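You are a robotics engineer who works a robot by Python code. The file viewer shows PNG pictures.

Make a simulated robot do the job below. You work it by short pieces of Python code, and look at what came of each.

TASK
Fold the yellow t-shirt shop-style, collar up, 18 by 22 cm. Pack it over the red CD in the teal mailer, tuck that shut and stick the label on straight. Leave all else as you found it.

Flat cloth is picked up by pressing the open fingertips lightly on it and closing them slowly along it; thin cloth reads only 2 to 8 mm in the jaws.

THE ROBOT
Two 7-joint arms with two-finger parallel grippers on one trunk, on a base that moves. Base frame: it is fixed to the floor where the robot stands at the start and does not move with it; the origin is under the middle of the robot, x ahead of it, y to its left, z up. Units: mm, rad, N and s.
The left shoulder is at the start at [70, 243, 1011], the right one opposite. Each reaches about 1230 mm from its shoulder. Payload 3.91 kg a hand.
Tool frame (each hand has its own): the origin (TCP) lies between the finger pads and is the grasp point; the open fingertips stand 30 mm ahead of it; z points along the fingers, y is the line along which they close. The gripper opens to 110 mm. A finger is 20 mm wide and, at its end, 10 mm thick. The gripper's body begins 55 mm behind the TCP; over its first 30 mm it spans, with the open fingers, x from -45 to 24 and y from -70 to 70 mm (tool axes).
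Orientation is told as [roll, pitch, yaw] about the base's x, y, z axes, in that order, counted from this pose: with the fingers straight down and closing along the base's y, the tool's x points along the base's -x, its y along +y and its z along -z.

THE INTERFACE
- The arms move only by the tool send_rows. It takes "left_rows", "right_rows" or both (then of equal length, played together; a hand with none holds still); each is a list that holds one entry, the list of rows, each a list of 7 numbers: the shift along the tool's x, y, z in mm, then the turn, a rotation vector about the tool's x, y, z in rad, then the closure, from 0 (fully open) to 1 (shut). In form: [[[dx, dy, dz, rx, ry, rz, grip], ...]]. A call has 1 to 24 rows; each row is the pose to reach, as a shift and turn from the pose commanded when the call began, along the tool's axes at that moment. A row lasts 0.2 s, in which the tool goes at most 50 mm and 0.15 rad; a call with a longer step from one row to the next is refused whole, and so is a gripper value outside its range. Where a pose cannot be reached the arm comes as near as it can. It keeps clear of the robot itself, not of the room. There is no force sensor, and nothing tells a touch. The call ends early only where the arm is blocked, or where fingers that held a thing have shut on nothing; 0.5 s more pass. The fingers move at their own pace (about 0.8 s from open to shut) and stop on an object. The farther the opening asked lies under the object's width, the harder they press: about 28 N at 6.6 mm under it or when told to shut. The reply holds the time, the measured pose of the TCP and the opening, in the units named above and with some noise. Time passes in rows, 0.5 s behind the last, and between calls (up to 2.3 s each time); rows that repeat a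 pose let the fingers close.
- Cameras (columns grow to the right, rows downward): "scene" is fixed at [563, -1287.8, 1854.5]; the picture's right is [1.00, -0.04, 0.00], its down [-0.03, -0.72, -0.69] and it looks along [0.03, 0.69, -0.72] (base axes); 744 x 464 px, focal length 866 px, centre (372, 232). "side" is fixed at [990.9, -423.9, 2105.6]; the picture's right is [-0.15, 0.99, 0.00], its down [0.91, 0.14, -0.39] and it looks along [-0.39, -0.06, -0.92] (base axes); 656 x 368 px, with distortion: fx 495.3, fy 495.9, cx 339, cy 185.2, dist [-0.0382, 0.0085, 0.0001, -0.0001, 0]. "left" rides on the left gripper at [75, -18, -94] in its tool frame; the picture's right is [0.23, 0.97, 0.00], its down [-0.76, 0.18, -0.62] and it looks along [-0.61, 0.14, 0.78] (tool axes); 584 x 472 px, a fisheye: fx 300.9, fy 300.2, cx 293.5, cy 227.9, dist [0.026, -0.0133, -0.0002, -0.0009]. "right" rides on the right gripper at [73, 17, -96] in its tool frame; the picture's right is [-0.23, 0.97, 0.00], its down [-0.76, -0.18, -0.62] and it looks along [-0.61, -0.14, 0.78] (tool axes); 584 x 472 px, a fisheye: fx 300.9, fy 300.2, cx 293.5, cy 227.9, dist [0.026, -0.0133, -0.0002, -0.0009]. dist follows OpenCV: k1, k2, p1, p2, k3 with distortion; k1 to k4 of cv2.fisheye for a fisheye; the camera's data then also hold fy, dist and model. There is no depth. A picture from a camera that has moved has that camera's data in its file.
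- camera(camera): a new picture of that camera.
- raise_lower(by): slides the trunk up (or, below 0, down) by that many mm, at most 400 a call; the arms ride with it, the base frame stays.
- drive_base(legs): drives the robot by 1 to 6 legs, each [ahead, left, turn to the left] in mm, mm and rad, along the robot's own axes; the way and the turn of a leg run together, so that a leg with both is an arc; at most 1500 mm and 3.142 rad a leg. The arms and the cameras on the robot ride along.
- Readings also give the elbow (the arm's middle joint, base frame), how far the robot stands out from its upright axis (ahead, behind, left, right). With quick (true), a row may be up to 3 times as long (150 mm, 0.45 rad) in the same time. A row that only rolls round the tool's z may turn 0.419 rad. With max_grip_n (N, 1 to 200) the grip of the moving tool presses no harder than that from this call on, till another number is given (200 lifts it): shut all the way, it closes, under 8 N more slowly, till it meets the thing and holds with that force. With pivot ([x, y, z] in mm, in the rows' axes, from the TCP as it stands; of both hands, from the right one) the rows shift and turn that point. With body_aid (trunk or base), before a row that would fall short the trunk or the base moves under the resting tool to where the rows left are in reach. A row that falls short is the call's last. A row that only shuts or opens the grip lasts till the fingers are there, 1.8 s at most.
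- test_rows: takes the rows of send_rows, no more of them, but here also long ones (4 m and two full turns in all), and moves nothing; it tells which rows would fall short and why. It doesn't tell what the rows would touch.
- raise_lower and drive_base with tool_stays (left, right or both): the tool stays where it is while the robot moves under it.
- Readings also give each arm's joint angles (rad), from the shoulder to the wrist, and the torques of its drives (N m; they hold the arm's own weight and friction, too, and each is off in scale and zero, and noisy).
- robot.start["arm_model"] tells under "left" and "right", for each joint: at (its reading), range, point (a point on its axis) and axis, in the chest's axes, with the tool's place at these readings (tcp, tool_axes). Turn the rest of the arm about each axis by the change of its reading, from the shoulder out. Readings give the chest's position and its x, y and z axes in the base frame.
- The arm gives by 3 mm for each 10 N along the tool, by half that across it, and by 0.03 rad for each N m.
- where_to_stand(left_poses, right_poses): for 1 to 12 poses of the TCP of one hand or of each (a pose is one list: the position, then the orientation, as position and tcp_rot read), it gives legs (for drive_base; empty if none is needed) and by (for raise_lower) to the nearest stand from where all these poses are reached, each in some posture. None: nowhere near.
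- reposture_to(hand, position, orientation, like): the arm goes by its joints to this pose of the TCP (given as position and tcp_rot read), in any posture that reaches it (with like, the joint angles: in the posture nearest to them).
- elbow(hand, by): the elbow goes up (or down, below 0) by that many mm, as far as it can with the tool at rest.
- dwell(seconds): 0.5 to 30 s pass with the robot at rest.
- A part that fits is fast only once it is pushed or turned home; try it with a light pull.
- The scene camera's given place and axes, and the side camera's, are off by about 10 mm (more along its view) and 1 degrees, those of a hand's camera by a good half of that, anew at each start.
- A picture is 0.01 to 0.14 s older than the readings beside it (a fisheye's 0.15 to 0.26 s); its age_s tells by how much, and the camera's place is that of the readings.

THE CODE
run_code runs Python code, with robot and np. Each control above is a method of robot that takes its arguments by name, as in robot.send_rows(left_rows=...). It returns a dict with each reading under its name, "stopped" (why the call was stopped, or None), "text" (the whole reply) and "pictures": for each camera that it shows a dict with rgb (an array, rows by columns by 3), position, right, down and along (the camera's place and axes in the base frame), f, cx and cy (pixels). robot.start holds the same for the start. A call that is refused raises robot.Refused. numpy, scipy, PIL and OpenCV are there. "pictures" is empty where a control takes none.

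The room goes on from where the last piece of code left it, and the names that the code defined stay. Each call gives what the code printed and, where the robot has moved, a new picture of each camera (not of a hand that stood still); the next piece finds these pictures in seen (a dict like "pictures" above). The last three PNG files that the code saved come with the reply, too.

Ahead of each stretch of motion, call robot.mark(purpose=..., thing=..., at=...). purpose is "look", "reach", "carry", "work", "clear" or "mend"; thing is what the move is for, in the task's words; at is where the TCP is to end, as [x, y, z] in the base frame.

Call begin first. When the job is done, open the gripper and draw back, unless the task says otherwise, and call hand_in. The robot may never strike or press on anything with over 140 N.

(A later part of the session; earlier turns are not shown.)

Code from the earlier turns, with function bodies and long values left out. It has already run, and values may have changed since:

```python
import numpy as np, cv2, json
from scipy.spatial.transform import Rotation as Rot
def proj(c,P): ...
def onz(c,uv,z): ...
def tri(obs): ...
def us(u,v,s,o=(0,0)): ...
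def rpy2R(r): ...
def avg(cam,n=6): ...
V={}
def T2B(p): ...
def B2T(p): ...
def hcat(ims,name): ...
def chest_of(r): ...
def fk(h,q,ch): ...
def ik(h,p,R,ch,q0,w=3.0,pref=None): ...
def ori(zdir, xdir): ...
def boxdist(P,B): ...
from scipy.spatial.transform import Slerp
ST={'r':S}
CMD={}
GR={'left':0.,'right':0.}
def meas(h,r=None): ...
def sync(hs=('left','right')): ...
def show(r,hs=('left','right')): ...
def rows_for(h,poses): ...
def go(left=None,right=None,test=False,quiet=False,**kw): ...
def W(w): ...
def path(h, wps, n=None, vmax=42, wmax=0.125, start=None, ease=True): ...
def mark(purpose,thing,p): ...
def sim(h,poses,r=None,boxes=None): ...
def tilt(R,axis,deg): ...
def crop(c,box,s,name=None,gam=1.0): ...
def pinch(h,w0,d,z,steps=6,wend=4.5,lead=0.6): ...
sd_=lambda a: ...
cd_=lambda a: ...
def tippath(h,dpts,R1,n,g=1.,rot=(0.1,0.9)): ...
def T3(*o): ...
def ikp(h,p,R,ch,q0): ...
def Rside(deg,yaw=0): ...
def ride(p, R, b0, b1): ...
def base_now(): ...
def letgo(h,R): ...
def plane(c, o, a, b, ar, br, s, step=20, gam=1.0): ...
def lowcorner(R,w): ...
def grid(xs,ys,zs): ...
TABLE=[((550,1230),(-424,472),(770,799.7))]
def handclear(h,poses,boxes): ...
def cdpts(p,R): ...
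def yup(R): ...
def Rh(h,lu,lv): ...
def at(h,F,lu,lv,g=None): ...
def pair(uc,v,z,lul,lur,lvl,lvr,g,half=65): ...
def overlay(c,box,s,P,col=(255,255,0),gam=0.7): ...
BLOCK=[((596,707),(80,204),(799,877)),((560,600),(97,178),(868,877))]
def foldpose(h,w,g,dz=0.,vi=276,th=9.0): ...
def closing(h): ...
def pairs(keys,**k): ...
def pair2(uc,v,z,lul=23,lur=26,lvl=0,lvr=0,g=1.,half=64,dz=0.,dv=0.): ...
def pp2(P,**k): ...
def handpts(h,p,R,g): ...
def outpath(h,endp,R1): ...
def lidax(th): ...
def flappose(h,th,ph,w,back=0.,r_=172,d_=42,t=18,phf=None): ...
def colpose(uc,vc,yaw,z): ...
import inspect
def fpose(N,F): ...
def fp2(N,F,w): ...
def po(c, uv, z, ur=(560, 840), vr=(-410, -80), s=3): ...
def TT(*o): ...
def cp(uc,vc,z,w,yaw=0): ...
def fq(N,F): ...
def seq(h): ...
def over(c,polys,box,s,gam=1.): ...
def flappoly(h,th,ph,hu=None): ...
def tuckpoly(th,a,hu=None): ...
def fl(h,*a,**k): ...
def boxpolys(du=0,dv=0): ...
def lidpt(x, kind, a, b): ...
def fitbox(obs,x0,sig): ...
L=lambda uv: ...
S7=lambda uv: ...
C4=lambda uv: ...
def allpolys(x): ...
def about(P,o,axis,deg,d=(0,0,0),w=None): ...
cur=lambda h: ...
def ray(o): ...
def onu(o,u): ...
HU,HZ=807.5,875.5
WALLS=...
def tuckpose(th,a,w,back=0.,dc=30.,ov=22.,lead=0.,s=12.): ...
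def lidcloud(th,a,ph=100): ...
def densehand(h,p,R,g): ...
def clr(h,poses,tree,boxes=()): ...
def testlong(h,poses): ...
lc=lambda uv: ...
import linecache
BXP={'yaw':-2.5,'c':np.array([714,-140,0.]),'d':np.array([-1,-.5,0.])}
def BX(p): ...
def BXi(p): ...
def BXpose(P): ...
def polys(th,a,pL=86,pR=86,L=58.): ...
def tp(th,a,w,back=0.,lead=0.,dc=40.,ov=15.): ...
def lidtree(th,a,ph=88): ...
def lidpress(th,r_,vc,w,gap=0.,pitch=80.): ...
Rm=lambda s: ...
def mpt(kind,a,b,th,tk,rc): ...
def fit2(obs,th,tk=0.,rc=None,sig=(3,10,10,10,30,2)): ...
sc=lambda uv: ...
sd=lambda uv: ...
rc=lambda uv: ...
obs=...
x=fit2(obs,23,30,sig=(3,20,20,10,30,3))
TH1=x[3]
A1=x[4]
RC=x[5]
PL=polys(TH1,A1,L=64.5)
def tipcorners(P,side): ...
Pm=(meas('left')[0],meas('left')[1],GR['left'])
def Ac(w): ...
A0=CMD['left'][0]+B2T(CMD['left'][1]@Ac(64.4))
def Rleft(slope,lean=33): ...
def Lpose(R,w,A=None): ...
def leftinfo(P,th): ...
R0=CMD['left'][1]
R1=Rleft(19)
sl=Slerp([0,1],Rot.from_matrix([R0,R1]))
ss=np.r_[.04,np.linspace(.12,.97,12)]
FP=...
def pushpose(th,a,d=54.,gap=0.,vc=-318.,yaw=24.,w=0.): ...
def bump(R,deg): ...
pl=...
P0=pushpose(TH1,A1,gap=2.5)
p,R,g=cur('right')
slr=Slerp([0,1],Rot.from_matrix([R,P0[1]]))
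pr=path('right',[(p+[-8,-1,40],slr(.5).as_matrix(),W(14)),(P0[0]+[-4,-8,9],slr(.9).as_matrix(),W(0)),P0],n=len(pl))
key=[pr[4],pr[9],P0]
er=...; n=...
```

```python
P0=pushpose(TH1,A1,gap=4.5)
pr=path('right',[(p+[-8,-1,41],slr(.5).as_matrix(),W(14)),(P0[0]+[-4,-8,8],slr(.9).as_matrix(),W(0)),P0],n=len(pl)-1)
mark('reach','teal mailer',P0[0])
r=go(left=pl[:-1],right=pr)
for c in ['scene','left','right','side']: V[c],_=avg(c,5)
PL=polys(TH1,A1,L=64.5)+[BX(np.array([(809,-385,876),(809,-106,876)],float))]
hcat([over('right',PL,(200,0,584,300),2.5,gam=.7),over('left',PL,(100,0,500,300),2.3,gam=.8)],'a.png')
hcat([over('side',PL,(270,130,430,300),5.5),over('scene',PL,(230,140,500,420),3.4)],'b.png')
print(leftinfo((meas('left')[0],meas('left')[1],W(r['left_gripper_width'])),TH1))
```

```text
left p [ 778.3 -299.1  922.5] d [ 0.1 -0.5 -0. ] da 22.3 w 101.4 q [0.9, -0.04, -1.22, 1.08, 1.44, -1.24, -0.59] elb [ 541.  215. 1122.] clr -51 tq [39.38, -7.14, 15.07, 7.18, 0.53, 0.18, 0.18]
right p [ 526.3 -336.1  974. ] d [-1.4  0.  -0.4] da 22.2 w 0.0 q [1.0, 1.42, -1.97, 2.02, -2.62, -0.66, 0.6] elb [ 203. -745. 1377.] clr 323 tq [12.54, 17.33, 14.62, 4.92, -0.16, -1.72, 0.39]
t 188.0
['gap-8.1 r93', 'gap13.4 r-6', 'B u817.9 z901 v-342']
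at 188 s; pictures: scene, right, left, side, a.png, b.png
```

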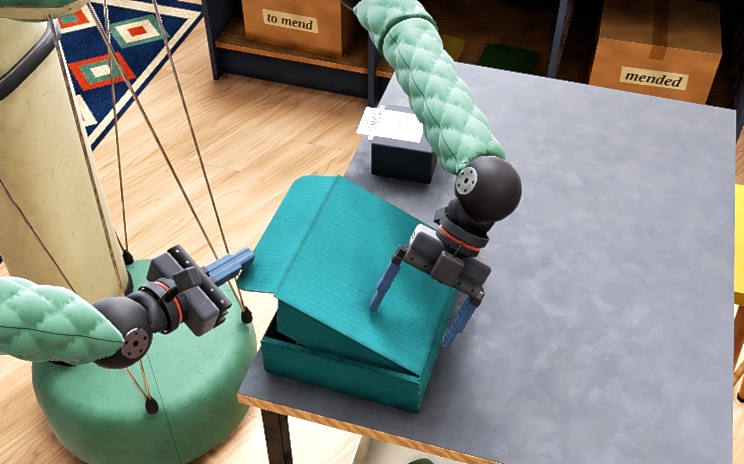

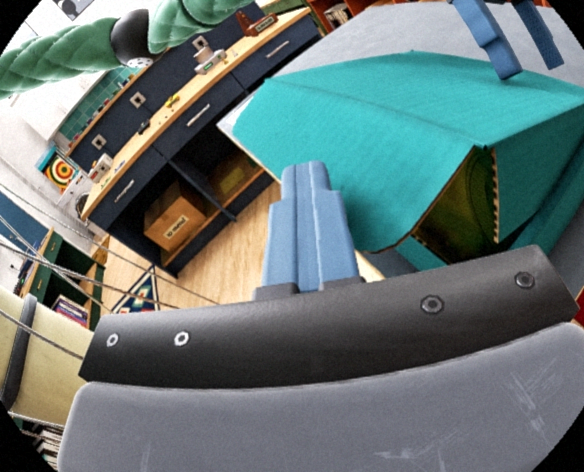

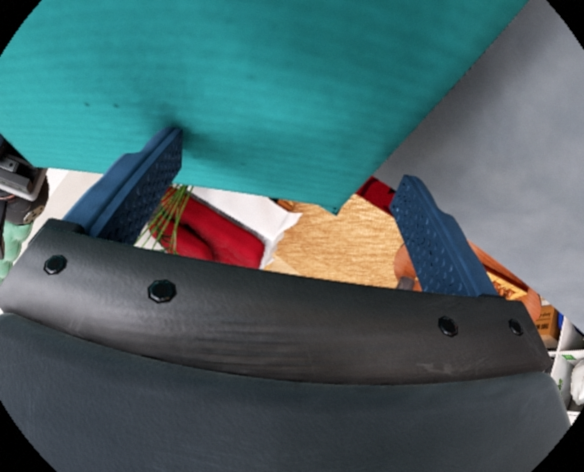

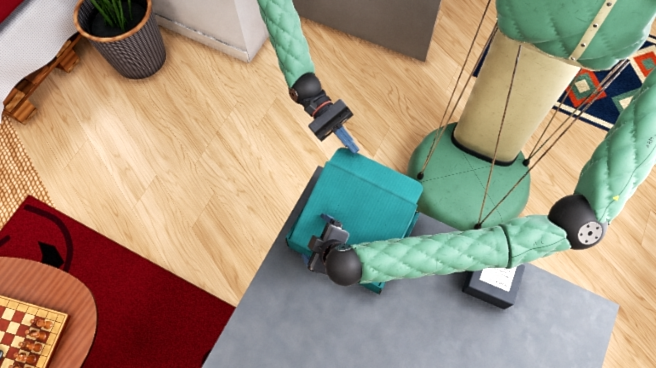

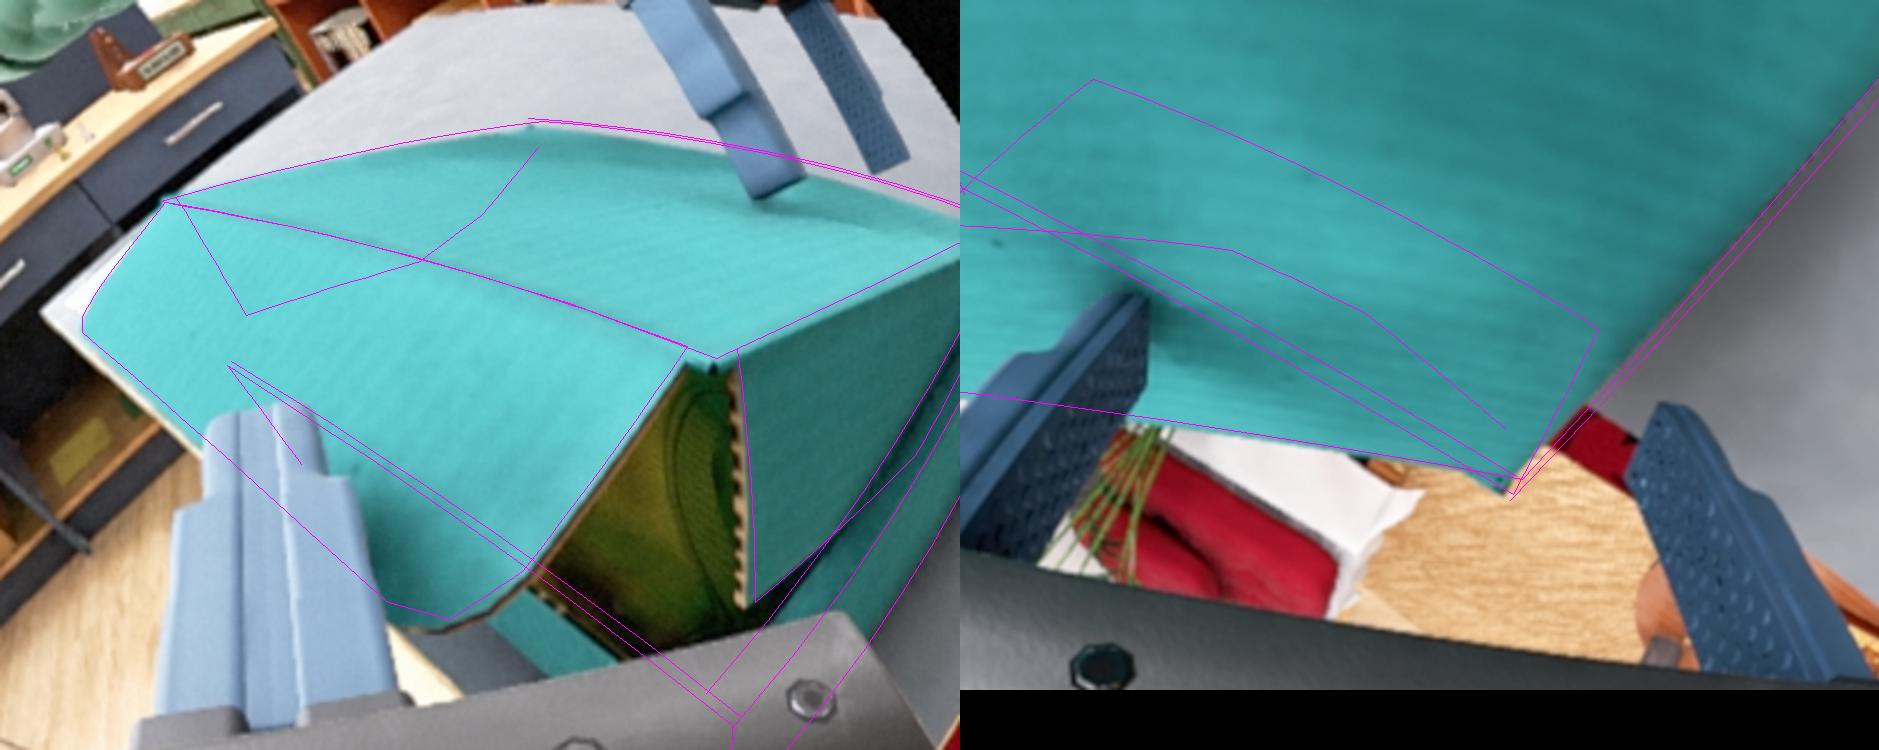

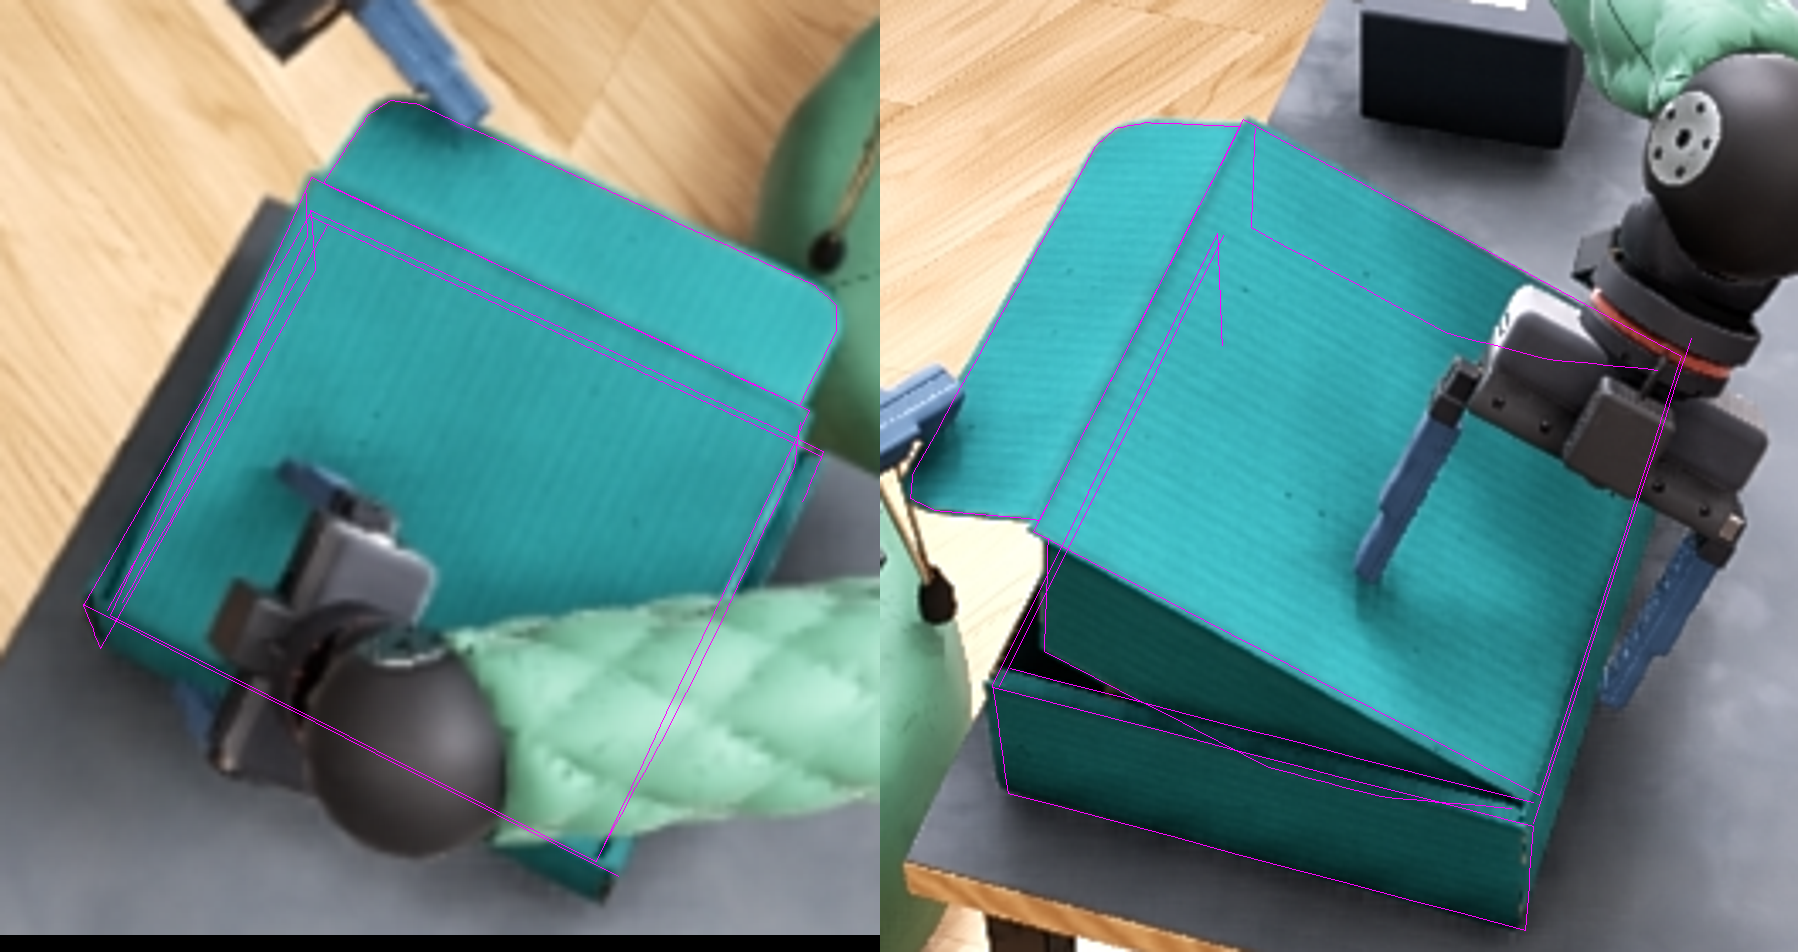

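```python
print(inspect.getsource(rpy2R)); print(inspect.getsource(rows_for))
src=''.join(linecache.getlines('code2'))+''.join(linecache.getlines('code10'))+''.join(linecache.getlines('code7'))
import re; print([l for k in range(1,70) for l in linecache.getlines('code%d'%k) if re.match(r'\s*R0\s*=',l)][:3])
R0=np.diag([-1.,1,-1]); show(r)
print(leftinfo((meas('left')[0],meas('left')[1],W(r['left_gripper_width'])),TH1))
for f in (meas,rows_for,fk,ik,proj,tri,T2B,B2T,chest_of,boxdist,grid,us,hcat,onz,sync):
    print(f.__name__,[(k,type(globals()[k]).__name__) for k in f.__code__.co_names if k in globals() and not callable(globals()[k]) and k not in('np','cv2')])
crop(V['scene'],(240,200,480,420),6,'a.png')
crop(V['right'],(200,30,584,300),4,'b.png',gam=.8)
crop(V['side'],(275,140,425,300),7,'c.png')
```

```text
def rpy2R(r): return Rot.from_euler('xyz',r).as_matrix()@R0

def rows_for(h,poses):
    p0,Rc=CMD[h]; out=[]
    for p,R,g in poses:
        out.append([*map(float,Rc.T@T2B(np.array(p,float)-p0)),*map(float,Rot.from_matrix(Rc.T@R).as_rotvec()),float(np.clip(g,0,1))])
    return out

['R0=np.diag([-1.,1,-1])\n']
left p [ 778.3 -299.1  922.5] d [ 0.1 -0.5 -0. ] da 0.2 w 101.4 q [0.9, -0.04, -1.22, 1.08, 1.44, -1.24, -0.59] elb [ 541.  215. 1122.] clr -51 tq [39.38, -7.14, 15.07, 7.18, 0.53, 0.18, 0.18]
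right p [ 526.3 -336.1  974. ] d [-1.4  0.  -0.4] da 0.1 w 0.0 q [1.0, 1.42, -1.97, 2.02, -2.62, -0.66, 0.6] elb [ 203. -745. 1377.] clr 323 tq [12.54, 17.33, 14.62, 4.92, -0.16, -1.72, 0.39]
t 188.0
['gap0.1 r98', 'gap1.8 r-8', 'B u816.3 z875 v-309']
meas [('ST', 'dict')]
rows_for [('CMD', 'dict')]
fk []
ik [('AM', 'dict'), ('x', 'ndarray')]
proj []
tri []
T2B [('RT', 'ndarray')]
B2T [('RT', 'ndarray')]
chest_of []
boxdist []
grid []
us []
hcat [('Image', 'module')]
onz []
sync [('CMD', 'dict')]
at 188 s; pictures: a.png, b.png, c.png
```

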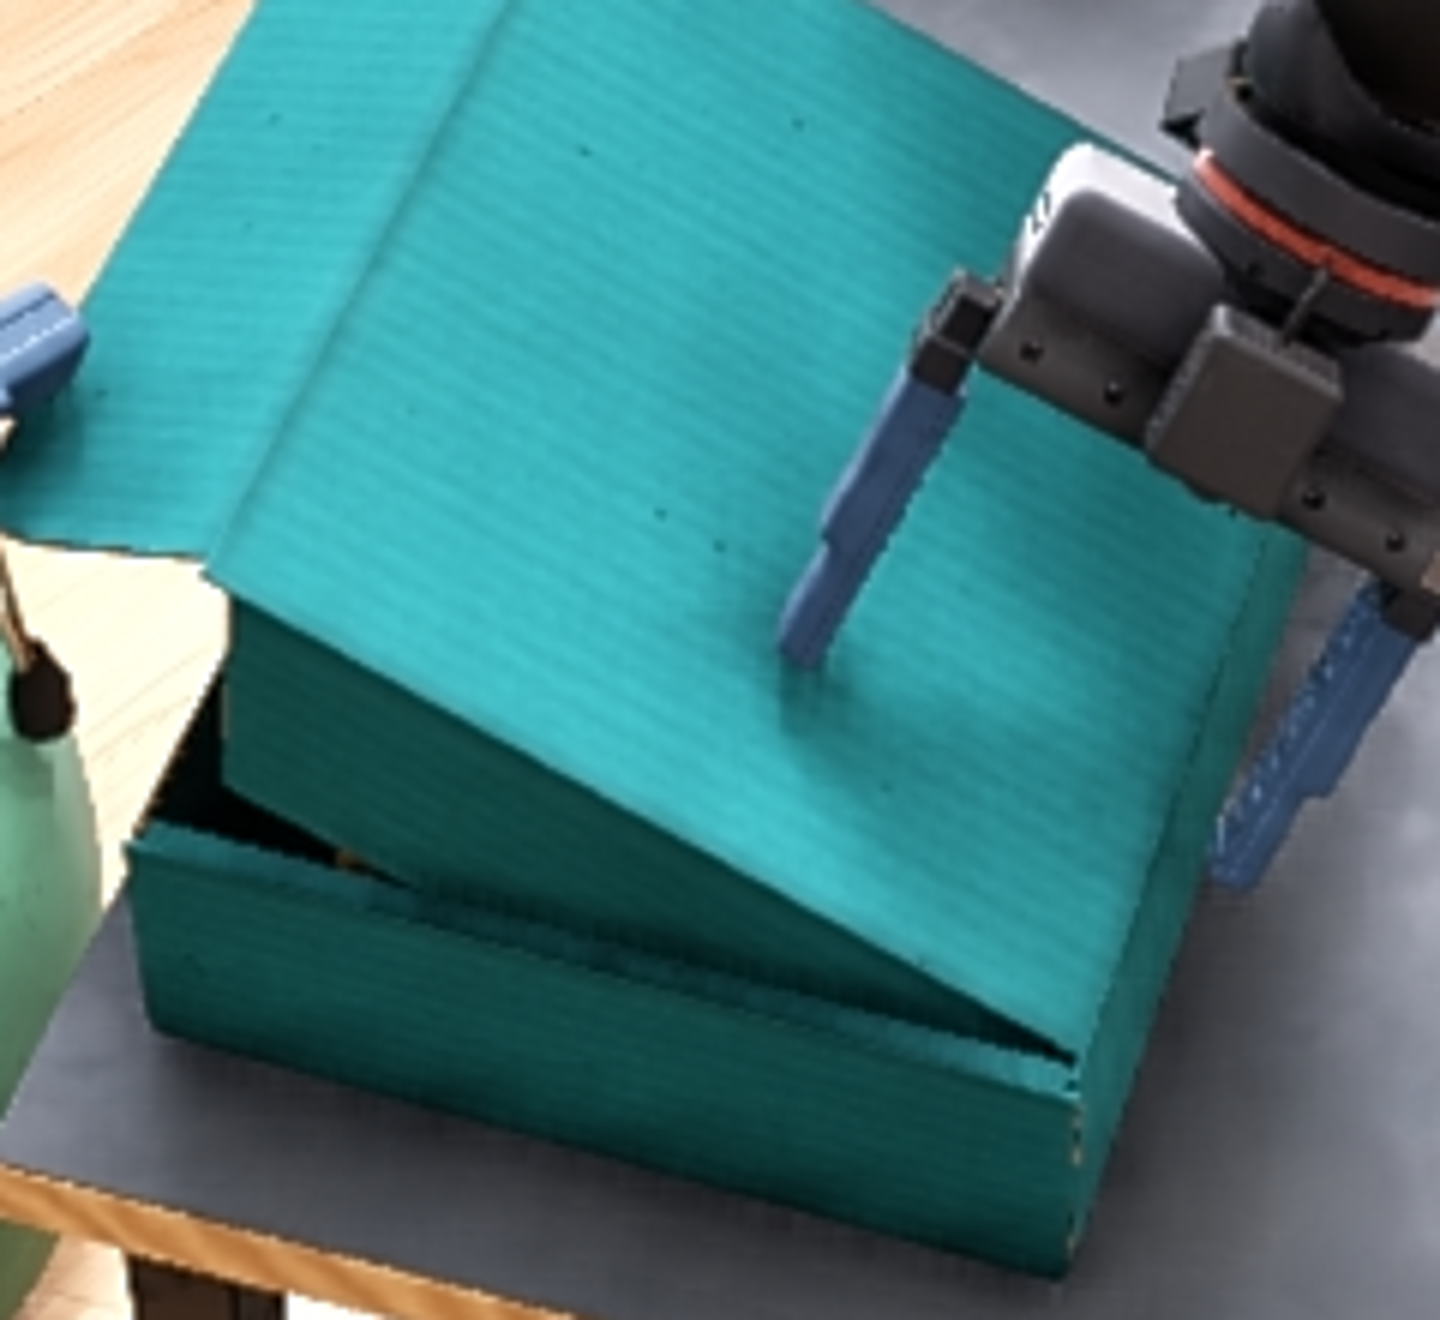

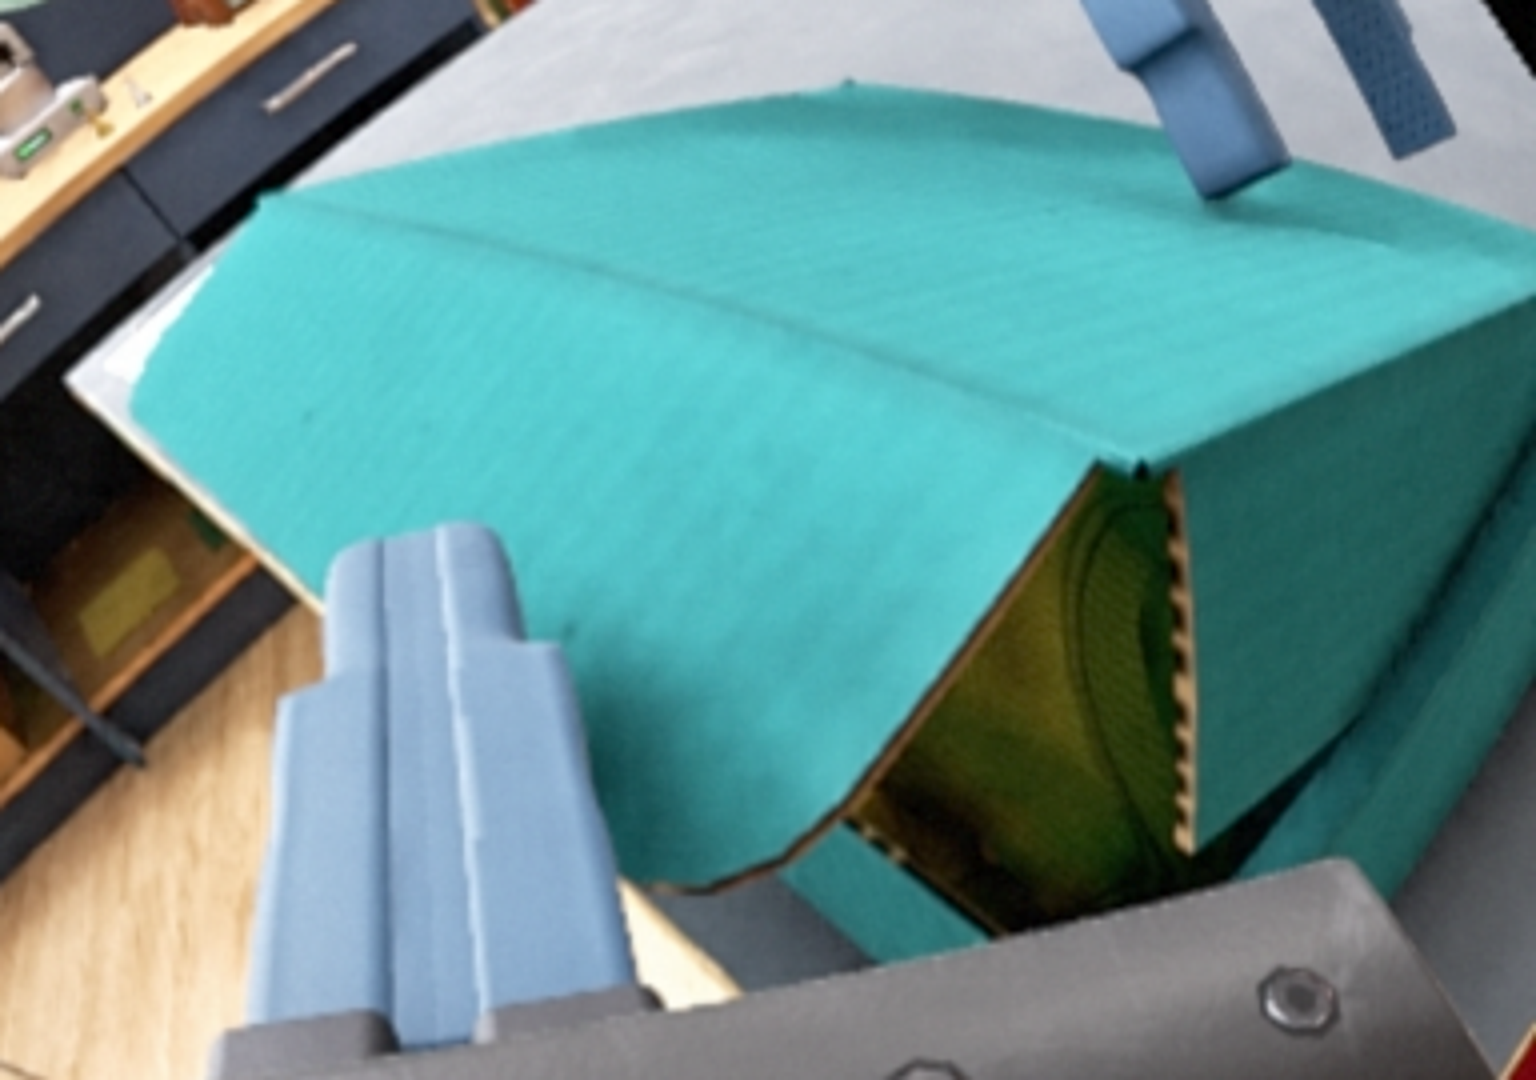

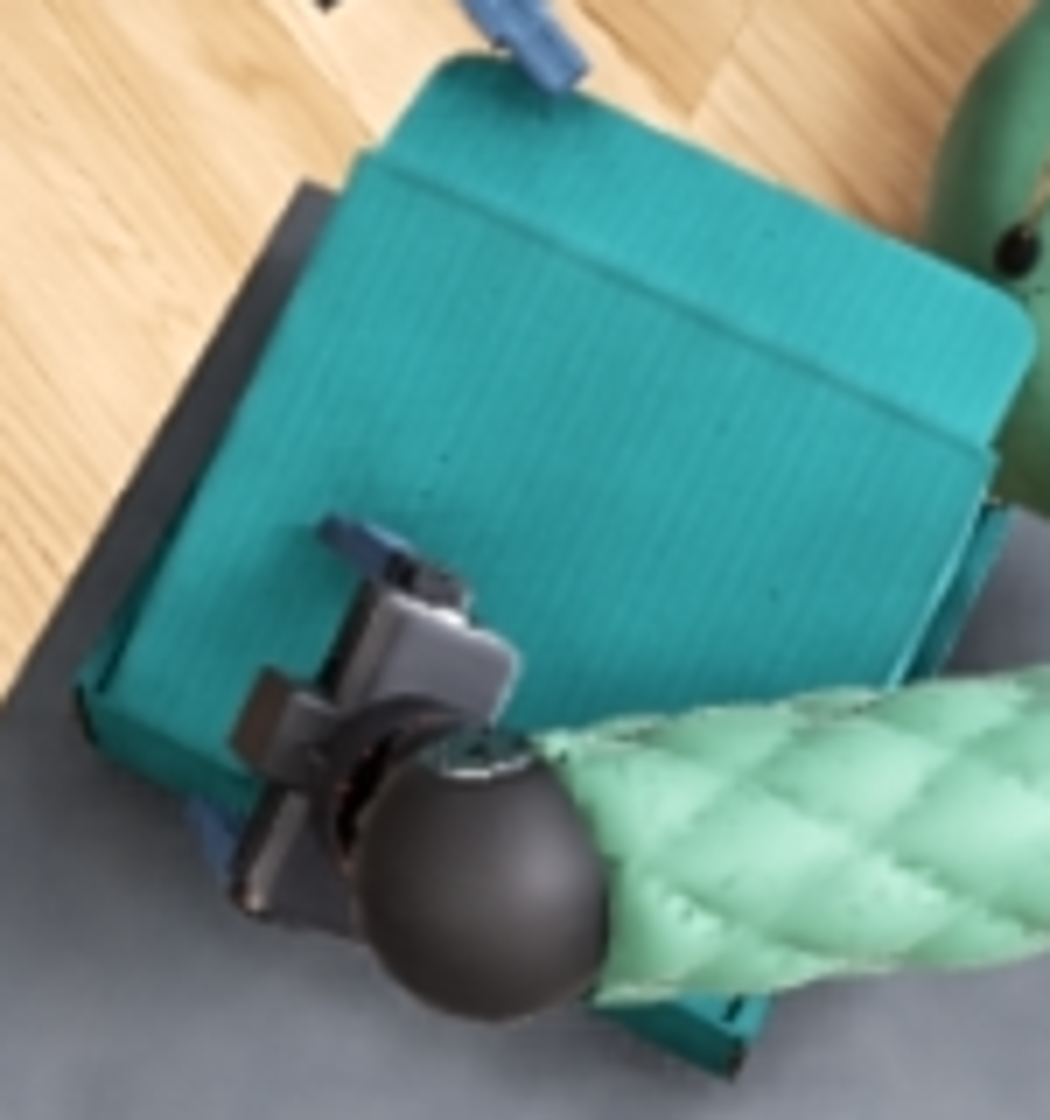

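```python
LID=[((0,1),(0,1),(0,1))]
rc=lambda uv:('right',us(*uv,4,(200,30)))
obs=[(sc((126,852)),'box',(580,-385,876),0),(sc((154,1032)),'box',(580,-385,800),0),(sc((1064,1280)),'box',(809,-385,800),0),(sc((1082,1102)),'box',(809,-385,875),0),
(sc((203,575)),'lid',-371,0),(sc((226,785)),'right',198,64),(sd((97,748)),'box',(809,-385,800),0),(sd((75,692)),'box',(809,-385,875),0),(sd((736,1081)),'box',(809,-106,800),0),(sd((360,152)),'lid',-371,0),(sd((1000,457)),'lid',-118,0),
(rc((1142,472)),'lid',-371,0),(rc((262,200)),'lid',-118,0),(rc((1188,855)),'right',198,64),(sc((100,392)),'tuck',-320,46),(rc((570,632)),'tuck',-320,46),(('left',us(1510-960,492,2.3,(100,0))),'box',(809,-385,876),0)]
x=fit2(obs,23,35,sig=(3,20,20,10,30,3)); TH1=x[3]; A1=x[4]; RC=x[5]
PL=polys(TH1,A1,L=64.5)+[BX(np.array([(809,-385,876),(809,-106,876)],float))]
hcat([over('right',PL,(200,0,584,300),2.5,gam=.7),over('left',PL,(100,0,500,300),2.3,gam=.8)],'a.png')
A1c=CMD['left'][0]+B2T(CMD['left'][1]@Ac(101.4)); gL=GR['left']
def Lp(slope,dz=0.,du=0.): P=Lpose(Rleft(slope),101.4,A1c+[du,0,dz]); return (P[0],P[1],gL)
for s in (22,28,30,32,34): P=Lp(s); print(s,leftinfo((P[0],P[1],W(101.4)),TH1))
```

```text
yaw,du,dv,th,tk,rc [ -1.2  -1.    2.4  22.8  34.  225.5] [ 0.6 -1.4  0.4  0.6  0.6  0.3 -0.1 -1.  -0.2  0.2 -0.9  0.4 -0.5 -0.  -0.4  0.1  0.1 -0.1  0.7  0.  -0.6 -0.9 -1.   0.  -0.7  0.9  1.1  0.4  1.1  0.5  0.2
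 -1.1 -1.7  0.9]
22 ['gap1.1 r96', 'gap2.6 r-10', 'B u818.2 z875 v-308']
28 ['gap1.2 r91', 'gap-8.4 r-14', 'B u813.8 z866 v-308']
30 ['gap1.2 r91', 'gap-12.1 r-14', 'B u812.0 z863 v-308']
32 ['gap1.2 r91', 'gap-15.8 r-13', 'B u810.2 z860 v-308']
34 ['gap1.2 r91', 'gap-19.4 r-12', 'B u808.3 z857 v-308']
at 188 s; pictures: a.png
```

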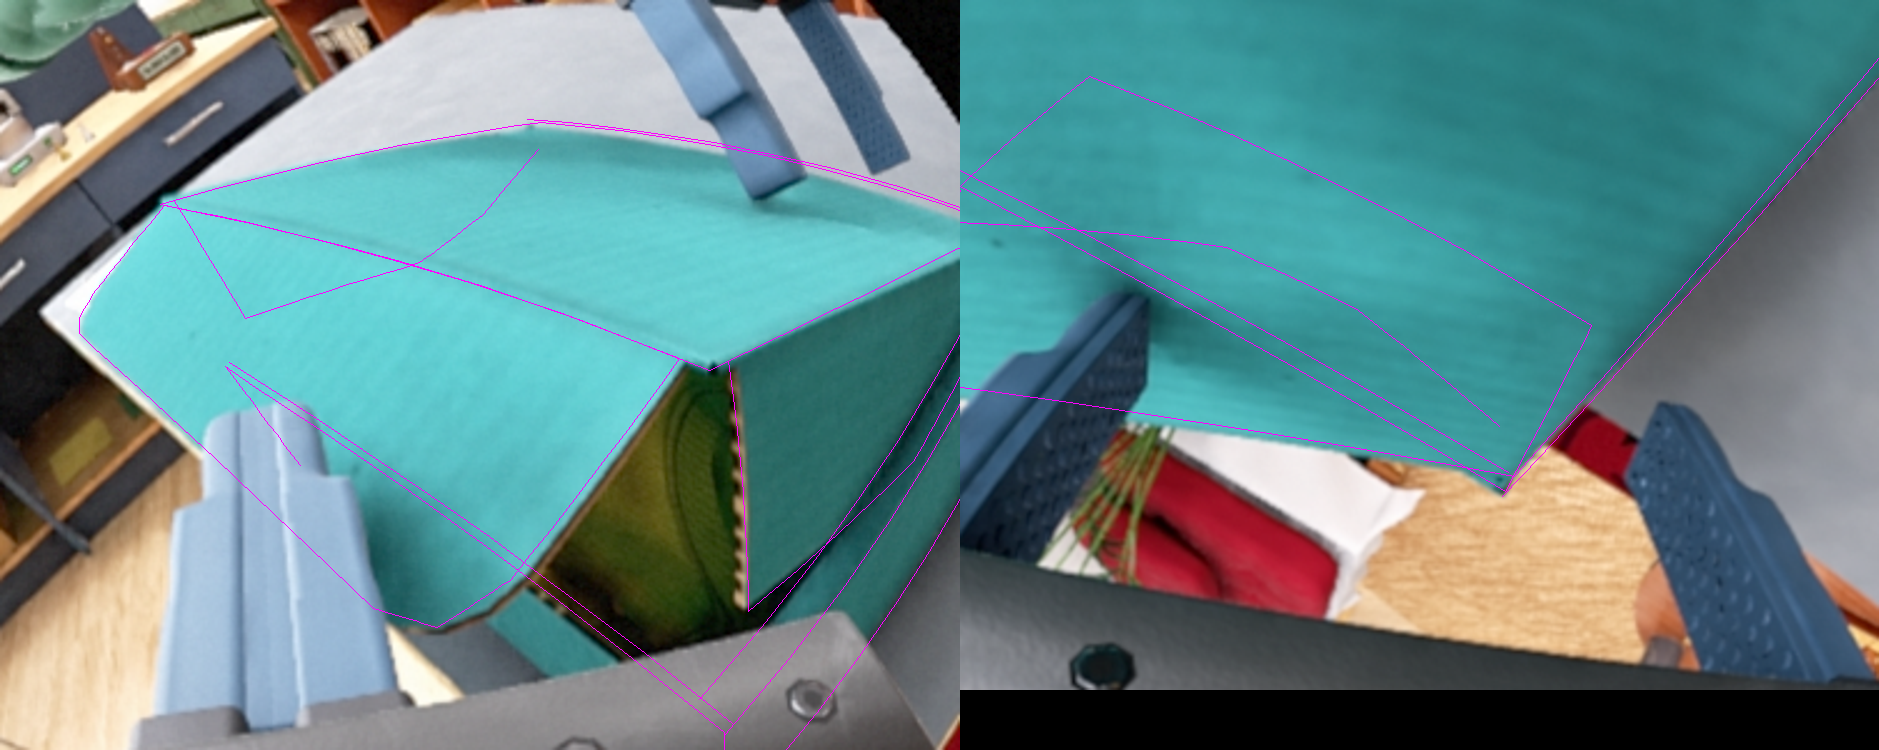

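```python
pl=[Lp(27.5),Lp(33)]
pr=[pushpose(TH1,A1,53,gap=3),pushpose(TH1,A1,53,gap=0.5)]+[pushpose(TH1,a,53) for a in (39,47,56,65,74,83,92,100,106,109)]
t=go(left=pl,right=pr,test=True); print(t)
if 'every row' in t:
    mark('work','teal mailer',pr[-1][0])
    r=go(left=pl,right=pr)
    for c in ['scene','left','right','side']: V[c],_=avg(c,5)
    PL=polys(TH1,109,L=64.5)+[BX(np.array([(809,-385,876),(809,-106,876)],float))]
    hcat([over('right',PL,(150,0,584,300),2.3,gam=.7),over('left',PL,(100,0,500,300),2.1,gam=.8)],'a.png')
    hcat([over('side',PL,(270,130,430,300),5.5),over('scene',PL,(230,140,500,420),3.4)],'b.png')
    crop(V['right'],(170,30,520,300),4.5,'c.png',gam=.8)
```

```text
every row is in reach
left p [ 780.5 -298.7  911.9] d [1.6 0.2 0.7] da 0.3 w 102.4 q [0.89, -0.1, -1.17, 0.93, 1.56, -1.36, -0.63] elb [ 537.  185. 1124.] clr 1198 tq [38.46, -9.07, 12.69, 8.84, 1.5, -0.74, 0.26]
right p [ 566.8 -336.3  917.5] d [-1.8 -0.  -0.5] da 0.5 w 0.0 q [0.88, 1.27, -1.91, 1.81, -2.53, -0.9, 0.01] elb [ 258. -721. 1316.] clr 1107 tq [17.2, 20.26, 15.99, 2.23, 0.31, -1.08, 0.18]
t 190.8
at 191 s; pictures: scene, right, left, side, a.png, b.png, c.png
```

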